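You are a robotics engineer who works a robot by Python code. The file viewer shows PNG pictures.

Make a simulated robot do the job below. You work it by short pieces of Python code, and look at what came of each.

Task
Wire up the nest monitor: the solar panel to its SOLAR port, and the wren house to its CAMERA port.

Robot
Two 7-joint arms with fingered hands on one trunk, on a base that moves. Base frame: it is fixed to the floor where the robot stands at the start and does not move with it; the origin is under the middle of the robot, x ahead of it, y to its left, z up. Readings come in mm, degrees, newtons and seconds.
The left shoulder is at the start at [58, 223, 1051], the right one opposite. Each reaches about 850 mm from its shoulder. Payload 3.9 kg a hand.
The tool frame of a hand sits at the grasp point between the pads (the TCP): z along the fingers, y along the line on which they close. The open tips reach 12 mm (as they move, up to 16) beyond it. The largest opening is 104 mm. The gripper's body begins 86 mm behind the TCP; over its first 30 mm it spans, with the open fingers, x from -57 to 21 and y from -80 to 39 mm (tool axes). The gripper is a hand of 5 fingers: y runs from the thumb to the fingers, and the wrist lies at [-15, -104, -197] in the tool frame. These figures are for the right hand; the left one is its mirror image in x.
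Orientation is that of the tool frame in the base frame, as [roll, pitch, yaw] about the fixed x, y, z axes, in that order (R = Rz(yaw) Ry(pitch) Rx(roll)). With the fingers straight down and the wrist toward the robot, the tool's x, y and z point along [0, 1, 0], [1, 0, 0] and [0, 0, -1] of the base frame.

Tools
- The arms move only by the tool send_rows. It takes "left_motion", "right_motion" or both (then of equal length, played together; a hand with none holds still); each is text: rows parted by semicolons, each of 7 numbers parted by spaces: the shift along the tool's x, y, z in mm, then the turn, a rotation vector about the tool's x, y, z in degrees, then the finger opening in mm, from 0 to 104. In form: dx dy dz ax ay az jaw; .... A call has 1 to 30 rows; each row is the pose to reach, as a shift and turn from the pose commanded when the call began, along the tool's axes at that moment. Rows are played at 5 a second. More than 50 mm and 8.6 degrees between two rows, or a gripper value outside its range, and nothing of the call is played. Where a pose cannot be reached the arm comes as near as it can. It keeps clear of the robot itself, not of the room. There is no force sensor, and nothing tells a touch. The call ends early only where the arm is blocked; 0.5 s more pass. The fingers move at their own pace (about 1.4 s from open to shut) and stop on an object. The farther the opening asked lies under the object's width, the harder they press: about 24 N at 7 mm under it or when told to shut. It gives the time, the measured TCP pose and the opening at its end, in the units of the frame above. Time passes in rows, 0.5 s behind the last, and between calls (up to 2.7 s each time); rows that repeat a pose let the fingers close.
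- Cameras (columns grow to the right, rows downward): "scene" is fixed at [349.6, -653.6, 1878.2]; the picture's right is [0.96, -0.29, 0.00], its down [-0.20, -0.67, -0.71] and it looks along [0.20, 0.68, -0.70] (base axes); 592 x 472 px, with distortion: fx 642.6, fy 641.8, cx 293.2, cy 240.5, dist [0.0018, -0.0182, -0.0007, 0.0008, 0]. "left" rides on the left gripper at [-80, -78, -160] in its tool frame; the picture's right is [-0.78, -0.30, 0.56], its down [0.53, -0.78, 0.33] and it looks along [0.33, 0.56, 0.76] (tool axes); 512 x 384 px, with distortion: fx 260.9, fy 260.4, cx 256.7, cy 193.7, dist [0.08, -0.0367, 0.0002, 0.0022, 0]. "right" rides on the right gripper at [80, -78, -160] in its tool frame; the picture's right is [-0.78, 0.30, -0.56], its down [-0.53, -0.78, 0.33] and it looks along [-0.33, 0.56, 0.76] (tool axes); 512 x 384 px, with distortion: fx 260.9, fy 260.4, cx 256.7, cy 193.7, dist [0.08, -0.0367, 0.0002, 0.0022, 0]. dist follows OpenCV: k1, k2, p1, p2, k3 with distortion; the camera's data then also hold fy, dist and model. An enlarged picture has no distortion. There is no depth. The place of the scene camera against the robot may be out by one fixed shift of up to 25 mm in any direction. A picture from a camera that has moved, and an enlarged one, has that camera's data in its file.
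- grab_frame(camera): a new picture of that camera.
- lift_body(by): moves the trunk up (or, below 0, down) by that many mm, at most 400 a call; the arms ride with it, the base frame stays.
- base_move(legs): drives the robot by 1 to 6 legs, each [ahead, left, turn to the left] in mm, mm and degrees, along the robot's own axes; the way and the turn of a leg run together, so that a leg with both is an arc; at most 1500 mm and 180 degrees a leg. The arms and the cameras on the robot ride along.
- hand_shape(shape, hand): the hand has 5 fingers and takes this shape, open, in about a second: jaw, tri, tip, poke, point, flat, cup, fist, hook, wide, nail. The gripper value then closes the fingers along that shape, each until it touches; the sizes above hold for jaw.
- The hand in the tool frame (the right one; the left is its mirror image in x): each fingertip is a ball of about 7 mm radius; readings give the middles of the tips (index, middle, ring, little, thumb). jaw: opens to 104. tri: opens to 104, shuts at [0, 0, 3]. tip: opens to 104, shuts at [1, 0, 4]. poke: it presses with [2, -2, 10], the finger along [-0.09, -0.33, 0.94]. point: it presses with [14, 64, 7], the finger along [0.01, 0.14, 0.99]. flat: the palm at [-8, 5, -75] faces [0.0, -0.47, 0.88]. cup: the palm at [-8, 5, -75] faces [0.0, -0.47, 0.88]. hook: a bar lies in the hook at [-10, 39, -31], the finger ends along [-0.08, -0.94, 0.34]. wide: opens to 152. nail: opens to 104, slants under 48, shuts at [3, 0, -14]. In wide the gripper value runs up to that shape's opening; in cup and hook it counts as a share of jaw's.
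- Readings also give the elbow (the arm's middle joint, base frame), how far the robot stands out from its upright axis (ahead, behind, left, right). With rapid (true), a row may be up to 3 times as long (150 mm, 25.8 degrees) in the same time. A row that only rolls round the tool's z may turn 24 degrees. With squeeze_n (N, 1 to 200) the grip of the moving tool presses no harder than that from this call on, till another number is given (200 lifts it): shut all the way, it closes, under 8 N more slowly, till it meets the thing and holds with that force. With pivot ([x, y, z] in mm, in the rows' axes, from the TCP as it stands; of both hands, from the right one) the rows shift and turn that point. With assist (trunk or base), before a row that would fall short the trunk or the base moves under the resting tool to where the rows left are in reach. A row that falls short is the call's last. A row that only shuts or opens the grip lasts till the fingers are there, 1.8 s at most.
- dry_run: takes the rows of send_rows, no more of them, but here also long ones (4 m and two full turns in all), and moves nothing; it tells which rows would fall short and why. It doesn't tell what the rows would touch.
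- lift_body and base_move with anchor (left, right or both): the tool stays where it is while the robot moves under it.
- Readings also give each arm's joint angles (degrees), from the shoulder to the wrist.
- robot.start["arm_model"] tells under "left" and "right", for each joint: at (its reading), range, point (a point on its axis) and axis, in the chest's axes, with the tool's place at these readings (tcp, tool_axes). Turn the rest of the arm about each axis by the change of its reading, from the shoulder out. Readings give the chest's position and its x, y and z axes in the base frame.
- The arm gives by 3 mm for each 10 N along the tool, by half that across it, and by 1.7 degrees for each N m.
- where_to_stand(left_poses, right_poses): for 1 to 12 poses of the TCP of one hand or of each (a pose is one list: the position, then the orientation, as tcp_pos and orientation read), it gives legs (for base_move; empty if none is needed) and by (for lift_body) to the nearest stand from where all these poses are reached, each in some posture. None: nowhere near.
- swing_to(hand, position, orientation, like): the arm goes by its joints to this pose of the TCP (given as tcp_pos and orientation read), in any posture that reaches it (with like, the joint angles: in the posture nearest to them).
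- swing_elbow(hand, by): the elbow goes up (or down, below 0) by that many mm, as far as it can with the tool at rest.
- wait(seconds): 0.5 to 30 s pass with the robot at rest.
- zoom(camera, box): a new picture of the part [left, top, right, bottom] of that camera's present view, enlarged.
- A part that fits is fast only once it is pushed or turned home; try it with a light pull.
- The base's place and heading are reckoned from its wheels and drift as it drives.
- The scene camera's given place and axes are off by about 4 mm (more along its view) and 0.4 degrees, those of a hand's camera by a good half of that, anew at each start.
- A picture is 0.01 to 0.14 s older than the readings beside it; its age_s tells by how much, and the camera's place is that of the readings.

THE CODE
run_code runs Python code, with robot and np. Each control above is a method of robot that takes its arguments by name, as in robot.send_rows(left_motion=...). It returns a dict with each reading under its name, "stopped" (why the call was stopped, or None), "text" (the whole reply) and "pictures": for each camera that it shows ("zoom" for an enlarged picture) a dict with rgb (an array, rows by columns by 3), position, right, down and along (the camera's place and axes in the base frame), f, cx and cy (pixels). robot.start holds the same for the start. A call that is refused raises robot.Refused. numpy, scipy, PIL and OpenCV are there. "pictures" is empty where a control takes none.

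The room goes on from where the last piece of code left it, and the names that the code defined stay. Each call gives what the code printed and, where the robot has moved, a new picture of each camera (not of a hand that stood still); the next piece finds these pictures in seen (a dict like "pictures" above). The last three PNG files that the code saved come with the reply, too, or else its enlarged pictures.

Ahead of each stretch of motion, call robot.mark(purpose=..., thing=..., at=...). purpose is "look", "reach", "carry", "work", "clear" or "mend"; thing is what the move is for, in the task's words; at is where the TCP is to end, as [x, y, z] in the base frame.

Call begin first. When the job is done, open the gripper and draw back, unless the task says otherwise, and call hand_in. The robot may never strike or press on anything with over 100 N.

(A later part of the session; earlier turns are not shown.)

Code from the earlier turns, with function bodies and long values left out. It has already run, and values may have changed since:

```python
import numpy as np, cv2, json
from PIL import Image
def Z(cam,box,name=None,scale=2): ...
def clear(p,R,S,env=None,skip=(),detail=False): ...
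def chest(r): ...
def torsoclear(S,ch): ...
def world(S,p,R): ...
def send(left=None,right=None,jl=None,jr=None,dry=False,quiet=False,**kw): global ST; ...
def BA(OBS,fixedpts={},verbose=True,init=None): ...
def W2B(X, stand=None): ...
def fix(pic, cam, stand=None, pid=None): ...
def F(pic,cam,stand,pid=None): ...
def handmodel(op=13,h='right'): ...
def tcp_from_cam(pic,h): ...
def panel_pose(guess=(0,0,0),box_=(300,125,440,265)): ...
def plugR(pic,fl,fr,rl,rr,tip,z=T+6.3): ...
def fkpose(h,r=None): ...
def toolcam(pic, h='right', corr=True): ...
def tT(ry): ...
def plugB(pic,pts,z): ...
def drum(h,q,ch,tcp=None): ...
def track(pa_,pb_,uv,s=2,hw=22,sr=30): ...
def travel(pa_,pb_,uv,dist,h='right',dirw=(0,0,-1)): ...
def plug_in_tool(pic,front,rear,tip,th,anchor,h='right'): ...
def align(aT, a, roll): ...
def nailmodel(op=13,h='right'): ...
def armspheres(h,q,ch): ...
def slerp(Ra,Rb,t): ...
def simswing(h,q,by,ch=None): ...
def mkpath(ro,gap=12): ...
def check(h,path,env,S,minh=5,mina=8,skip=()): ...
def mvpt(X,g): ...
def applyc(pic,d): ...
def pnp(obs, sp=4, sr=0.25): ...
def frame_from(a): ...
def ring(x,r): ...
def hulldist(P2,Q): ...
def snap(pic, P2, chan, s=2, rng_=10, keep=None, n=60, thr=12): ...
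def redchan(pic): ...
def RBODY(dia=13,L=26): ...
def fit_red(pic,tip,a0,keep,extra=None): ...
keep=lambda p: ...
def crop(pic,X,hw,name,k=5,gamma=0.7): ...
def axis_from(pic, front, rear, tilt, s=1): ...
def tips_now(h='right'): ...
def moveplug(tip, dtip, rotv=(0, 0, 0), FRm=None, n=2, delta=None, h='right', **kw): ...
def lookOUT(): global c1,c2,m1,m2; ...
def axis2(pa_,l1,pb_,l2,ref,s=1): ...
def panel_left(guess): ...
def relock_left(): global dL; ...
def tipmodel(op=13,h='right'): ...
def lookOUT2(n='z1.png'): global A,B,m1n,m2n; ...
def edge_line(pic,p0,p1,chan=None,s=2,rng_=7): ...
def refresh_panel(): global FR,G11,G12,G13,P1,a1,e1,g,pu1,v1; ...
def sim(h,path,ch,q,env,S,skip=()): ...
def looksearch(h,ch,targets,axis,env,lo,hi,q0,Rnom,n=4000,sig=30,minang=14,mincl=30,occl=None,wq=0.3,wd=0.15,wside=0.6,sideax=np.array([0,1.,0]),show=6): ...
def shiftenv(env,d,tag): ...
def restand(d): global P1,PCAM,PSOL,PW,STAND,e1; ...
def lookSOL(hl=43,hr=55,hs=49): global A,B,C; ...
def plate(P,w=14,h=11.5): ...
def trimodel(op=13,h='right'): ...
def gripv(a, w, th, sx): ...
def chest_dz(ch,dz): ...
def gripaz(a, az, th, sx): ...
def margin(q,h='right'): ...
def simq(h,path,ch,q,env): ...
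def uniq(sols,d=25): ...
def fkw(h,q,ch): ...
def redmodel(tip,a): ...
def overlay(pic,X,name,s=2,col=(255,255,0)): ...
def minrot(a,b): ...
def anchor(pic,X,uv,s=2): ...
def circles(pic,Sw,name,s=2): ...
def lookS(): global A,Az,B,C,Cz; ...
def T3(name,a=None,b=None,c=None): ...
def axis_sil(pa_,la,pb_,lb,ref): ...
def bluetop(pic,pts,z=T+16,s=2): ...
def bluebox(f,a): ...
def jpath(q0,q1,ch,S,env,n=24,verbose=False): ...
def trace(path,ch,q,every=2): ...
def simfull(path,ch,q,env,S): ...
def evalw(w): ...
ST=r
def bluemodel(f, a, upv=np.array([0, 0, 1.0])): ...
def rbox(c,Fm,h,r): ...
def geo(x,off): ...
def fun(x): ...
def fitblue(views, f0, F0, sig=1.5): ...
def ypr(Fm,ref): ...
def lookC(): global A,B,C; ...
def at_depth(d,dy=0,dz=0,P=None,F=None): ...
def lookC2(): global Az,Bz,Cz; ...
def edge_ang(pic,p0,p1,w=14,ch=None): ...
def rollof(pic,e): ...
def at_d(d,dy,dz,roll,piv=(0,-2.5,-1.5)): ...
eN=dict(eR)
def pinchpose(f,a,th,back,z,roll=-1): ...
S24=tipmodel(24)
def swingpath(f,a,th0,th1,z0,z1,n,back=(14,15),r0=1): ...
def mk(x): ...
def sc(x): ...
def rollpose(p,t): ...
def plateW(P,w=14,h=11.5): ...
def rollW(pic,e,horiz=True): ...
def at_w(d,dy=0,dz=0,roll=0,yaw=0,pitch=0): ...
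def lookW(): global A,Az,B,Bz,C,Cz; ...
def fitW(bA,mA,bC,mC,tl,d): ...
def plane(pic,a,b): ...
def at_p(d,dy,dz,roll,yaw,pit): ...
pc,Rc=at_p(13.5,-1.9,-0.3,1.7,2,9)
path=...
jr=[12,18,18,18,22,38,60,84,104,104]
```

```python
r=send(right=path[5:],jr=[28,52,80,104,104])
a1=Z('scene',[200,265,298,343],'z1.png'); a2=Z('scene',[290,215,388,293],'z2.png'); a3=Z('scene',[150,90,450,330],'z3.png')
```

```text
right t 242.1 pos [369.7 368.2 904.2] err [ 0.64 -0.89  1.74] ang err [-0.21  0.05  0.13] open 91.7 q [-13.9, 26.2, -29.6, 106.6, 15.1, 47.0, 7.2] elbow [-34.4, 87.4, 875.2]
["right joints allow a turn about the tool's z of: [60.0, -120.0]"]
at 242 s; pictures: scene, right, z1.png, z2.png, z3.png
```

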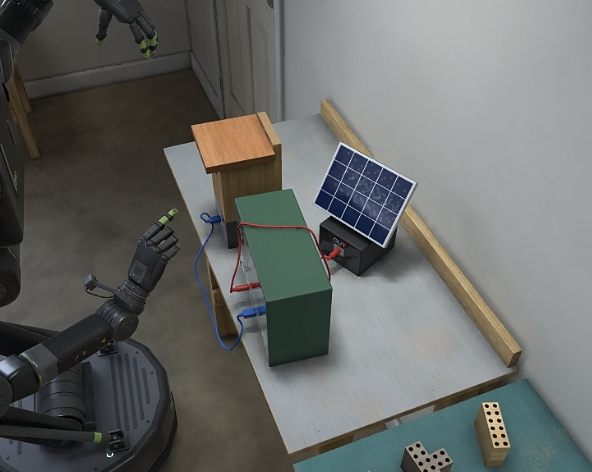

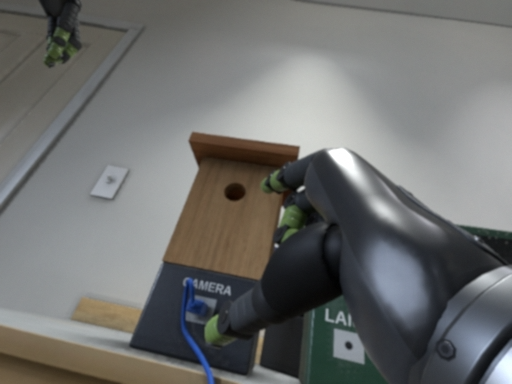

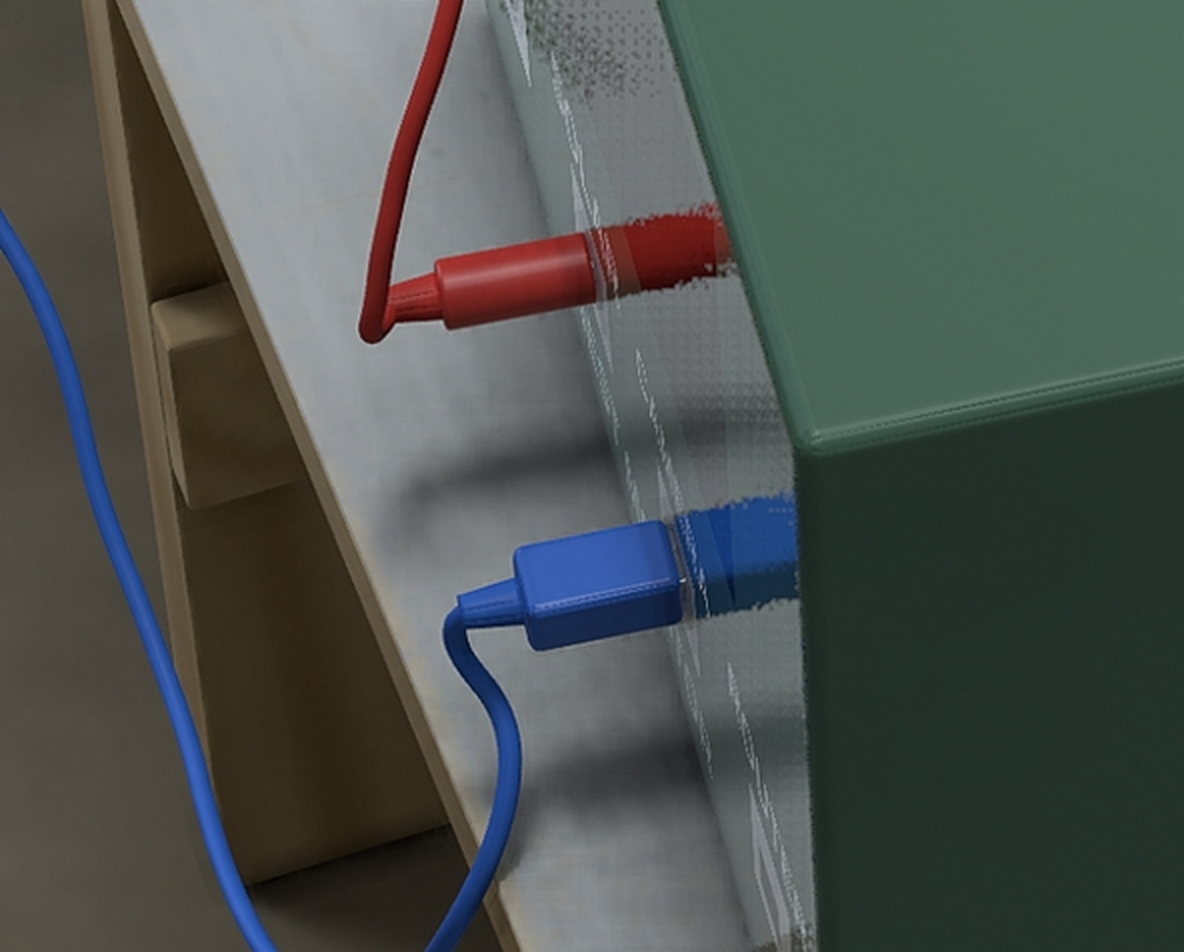

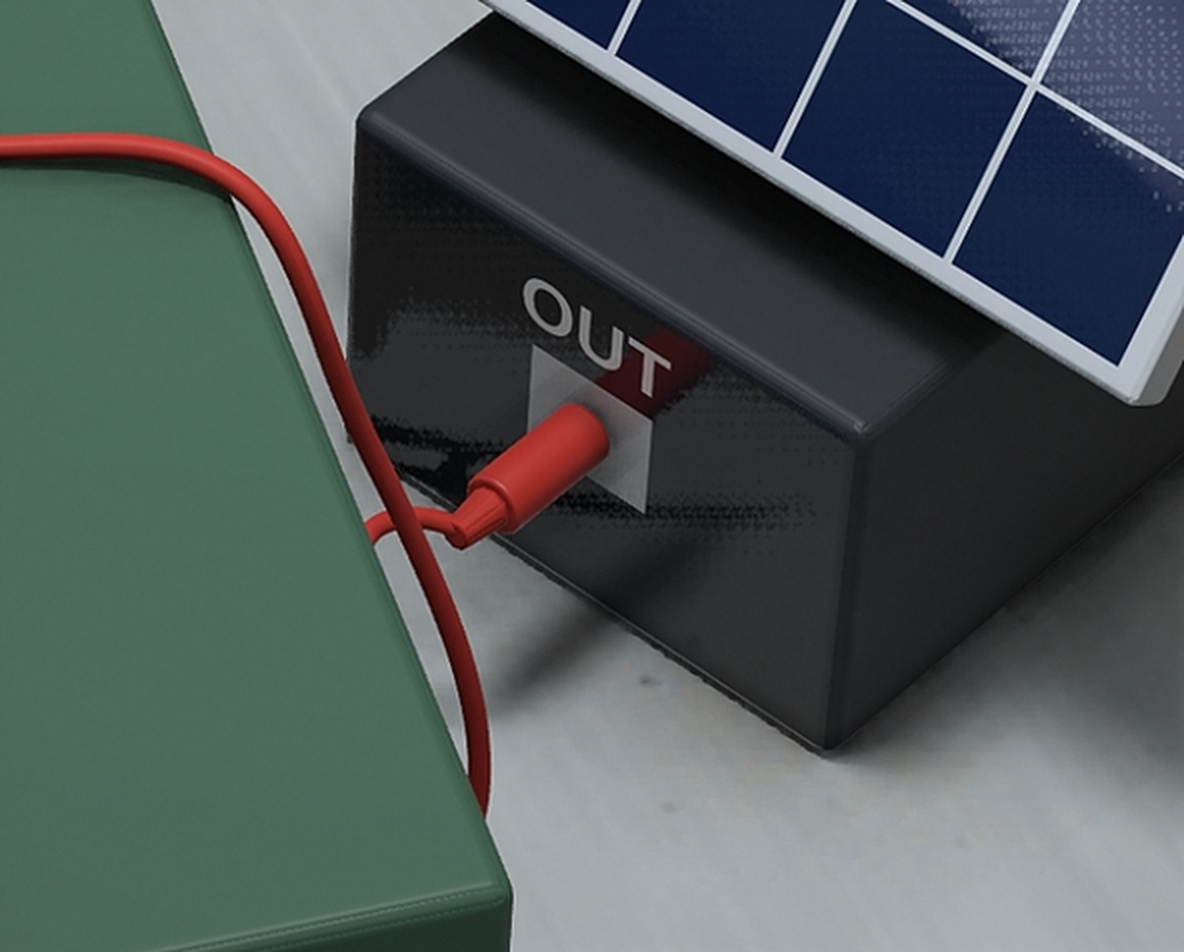

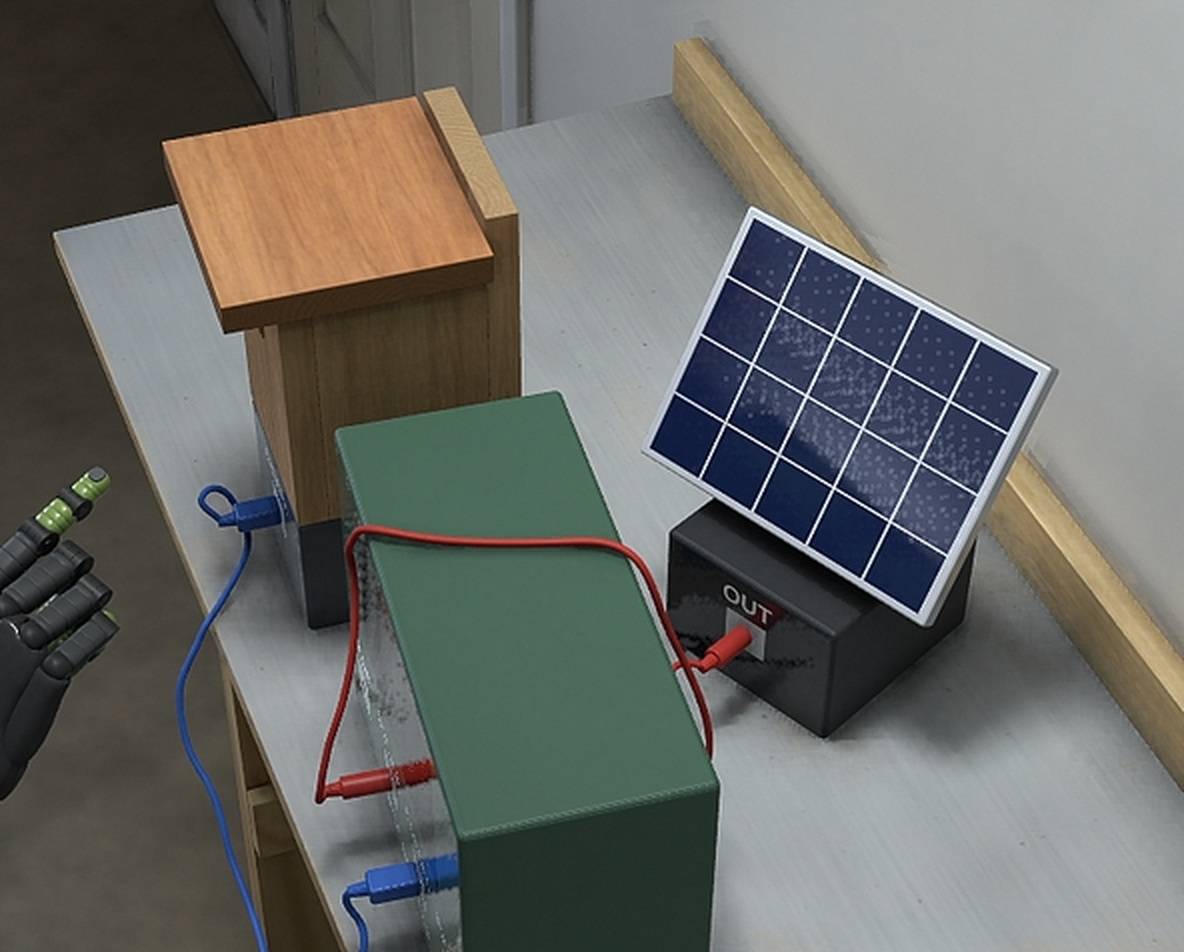

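```python
C=fix(Z('scene',[195,275,293,353]),'scene'); Cz=crop(C,(335,235),95,'z1.png',k=6,gamma=0.8)
a=robot.start['pictures']['scene']['rgb']; b=robot.grab_frame(camera='scene')['pictures']['scene']['rgb']
Image.fromarray(((a.astype(float)+b)/2).astype(np.uint8)).resize((1184,944),Image.LANCZOS).save('z2.png')
A=fix(Z('left',[345,35,431,99]),'left'); Az=crop(A,(230,190),105,'z3.png',k=5,gamma=0.7)
```

```text
at 242 s; pictures: z1.png, z2.png, z3.png
```

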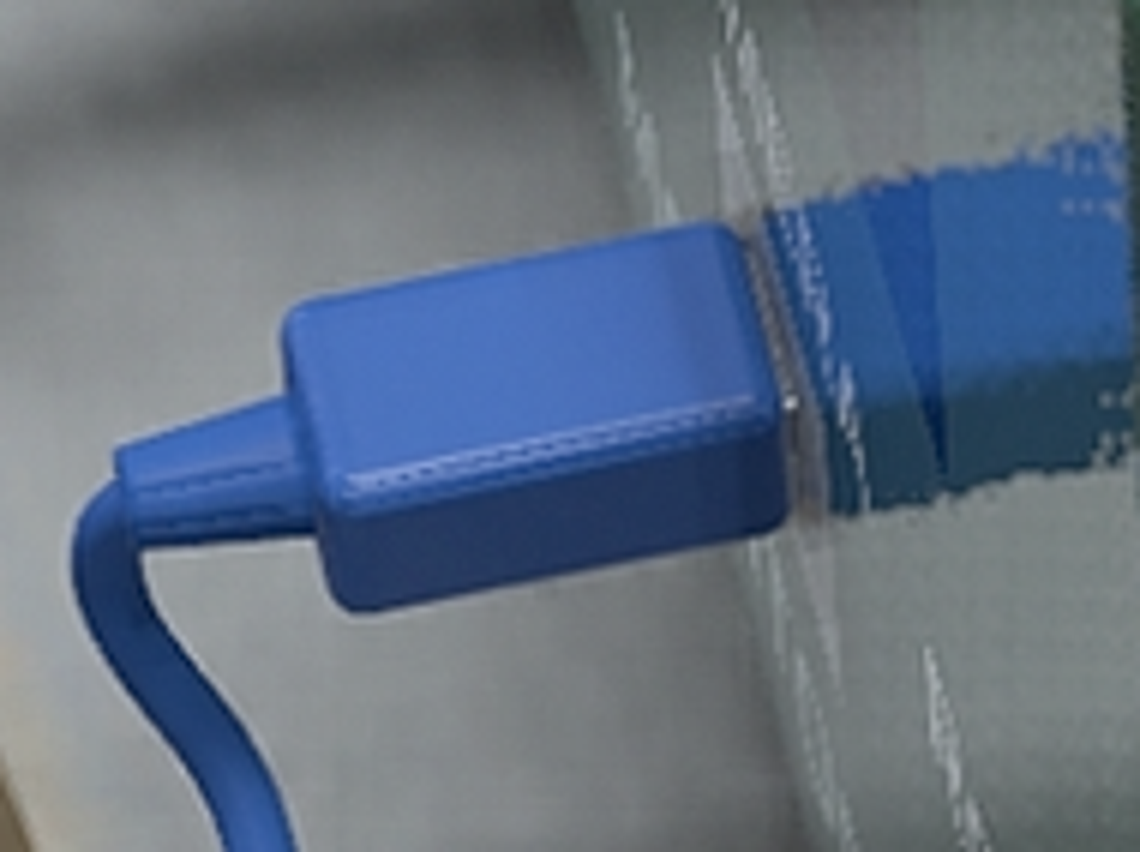

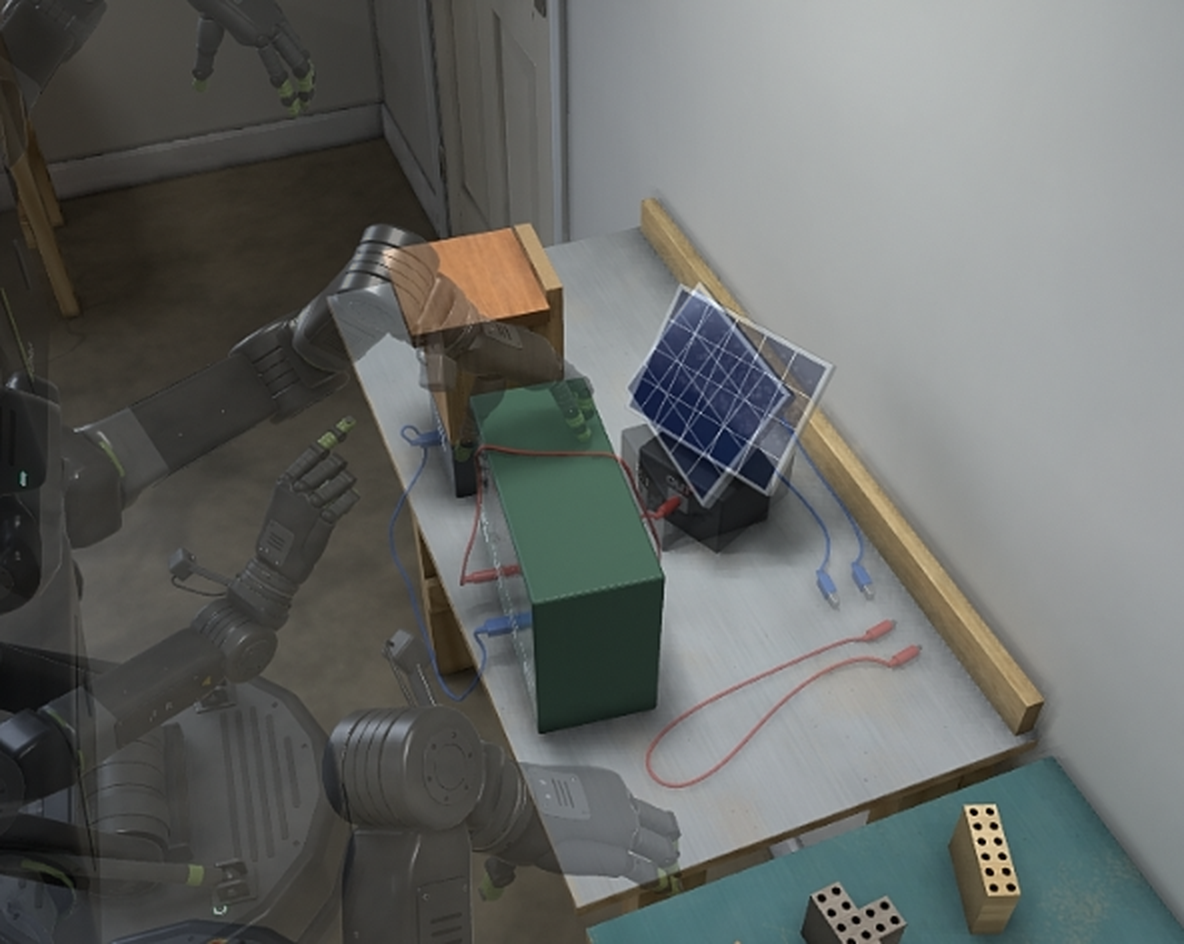

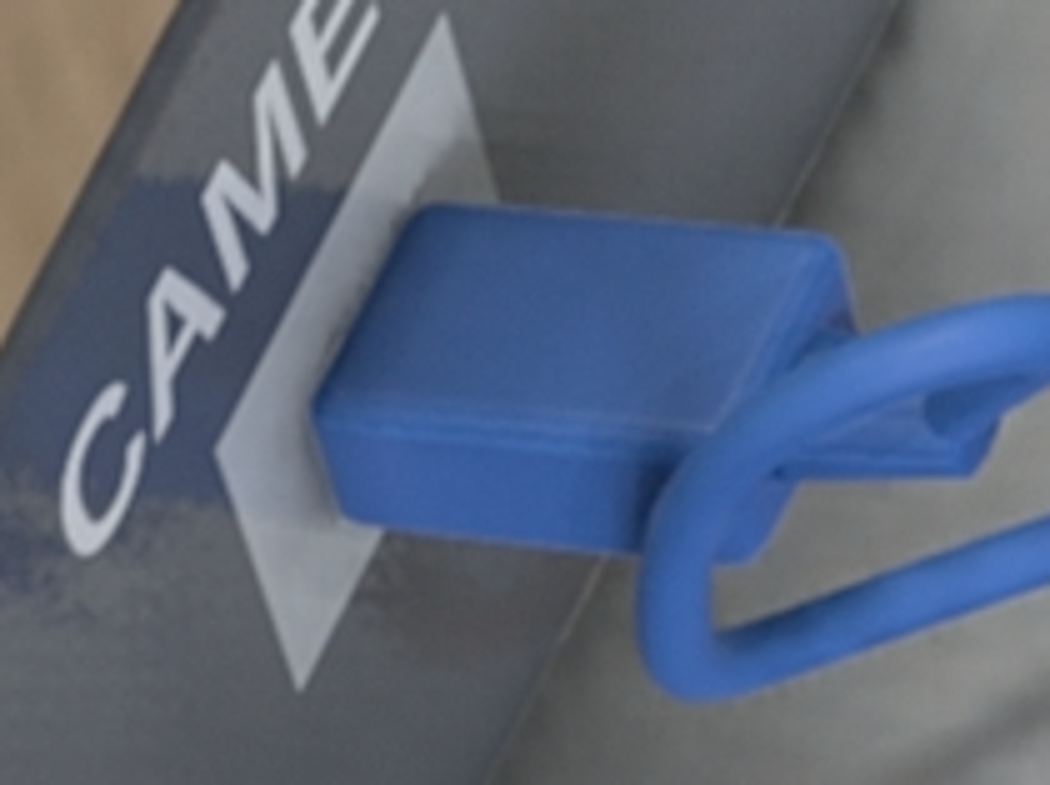

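Request:
hand_in()

```text
Handed in.
```

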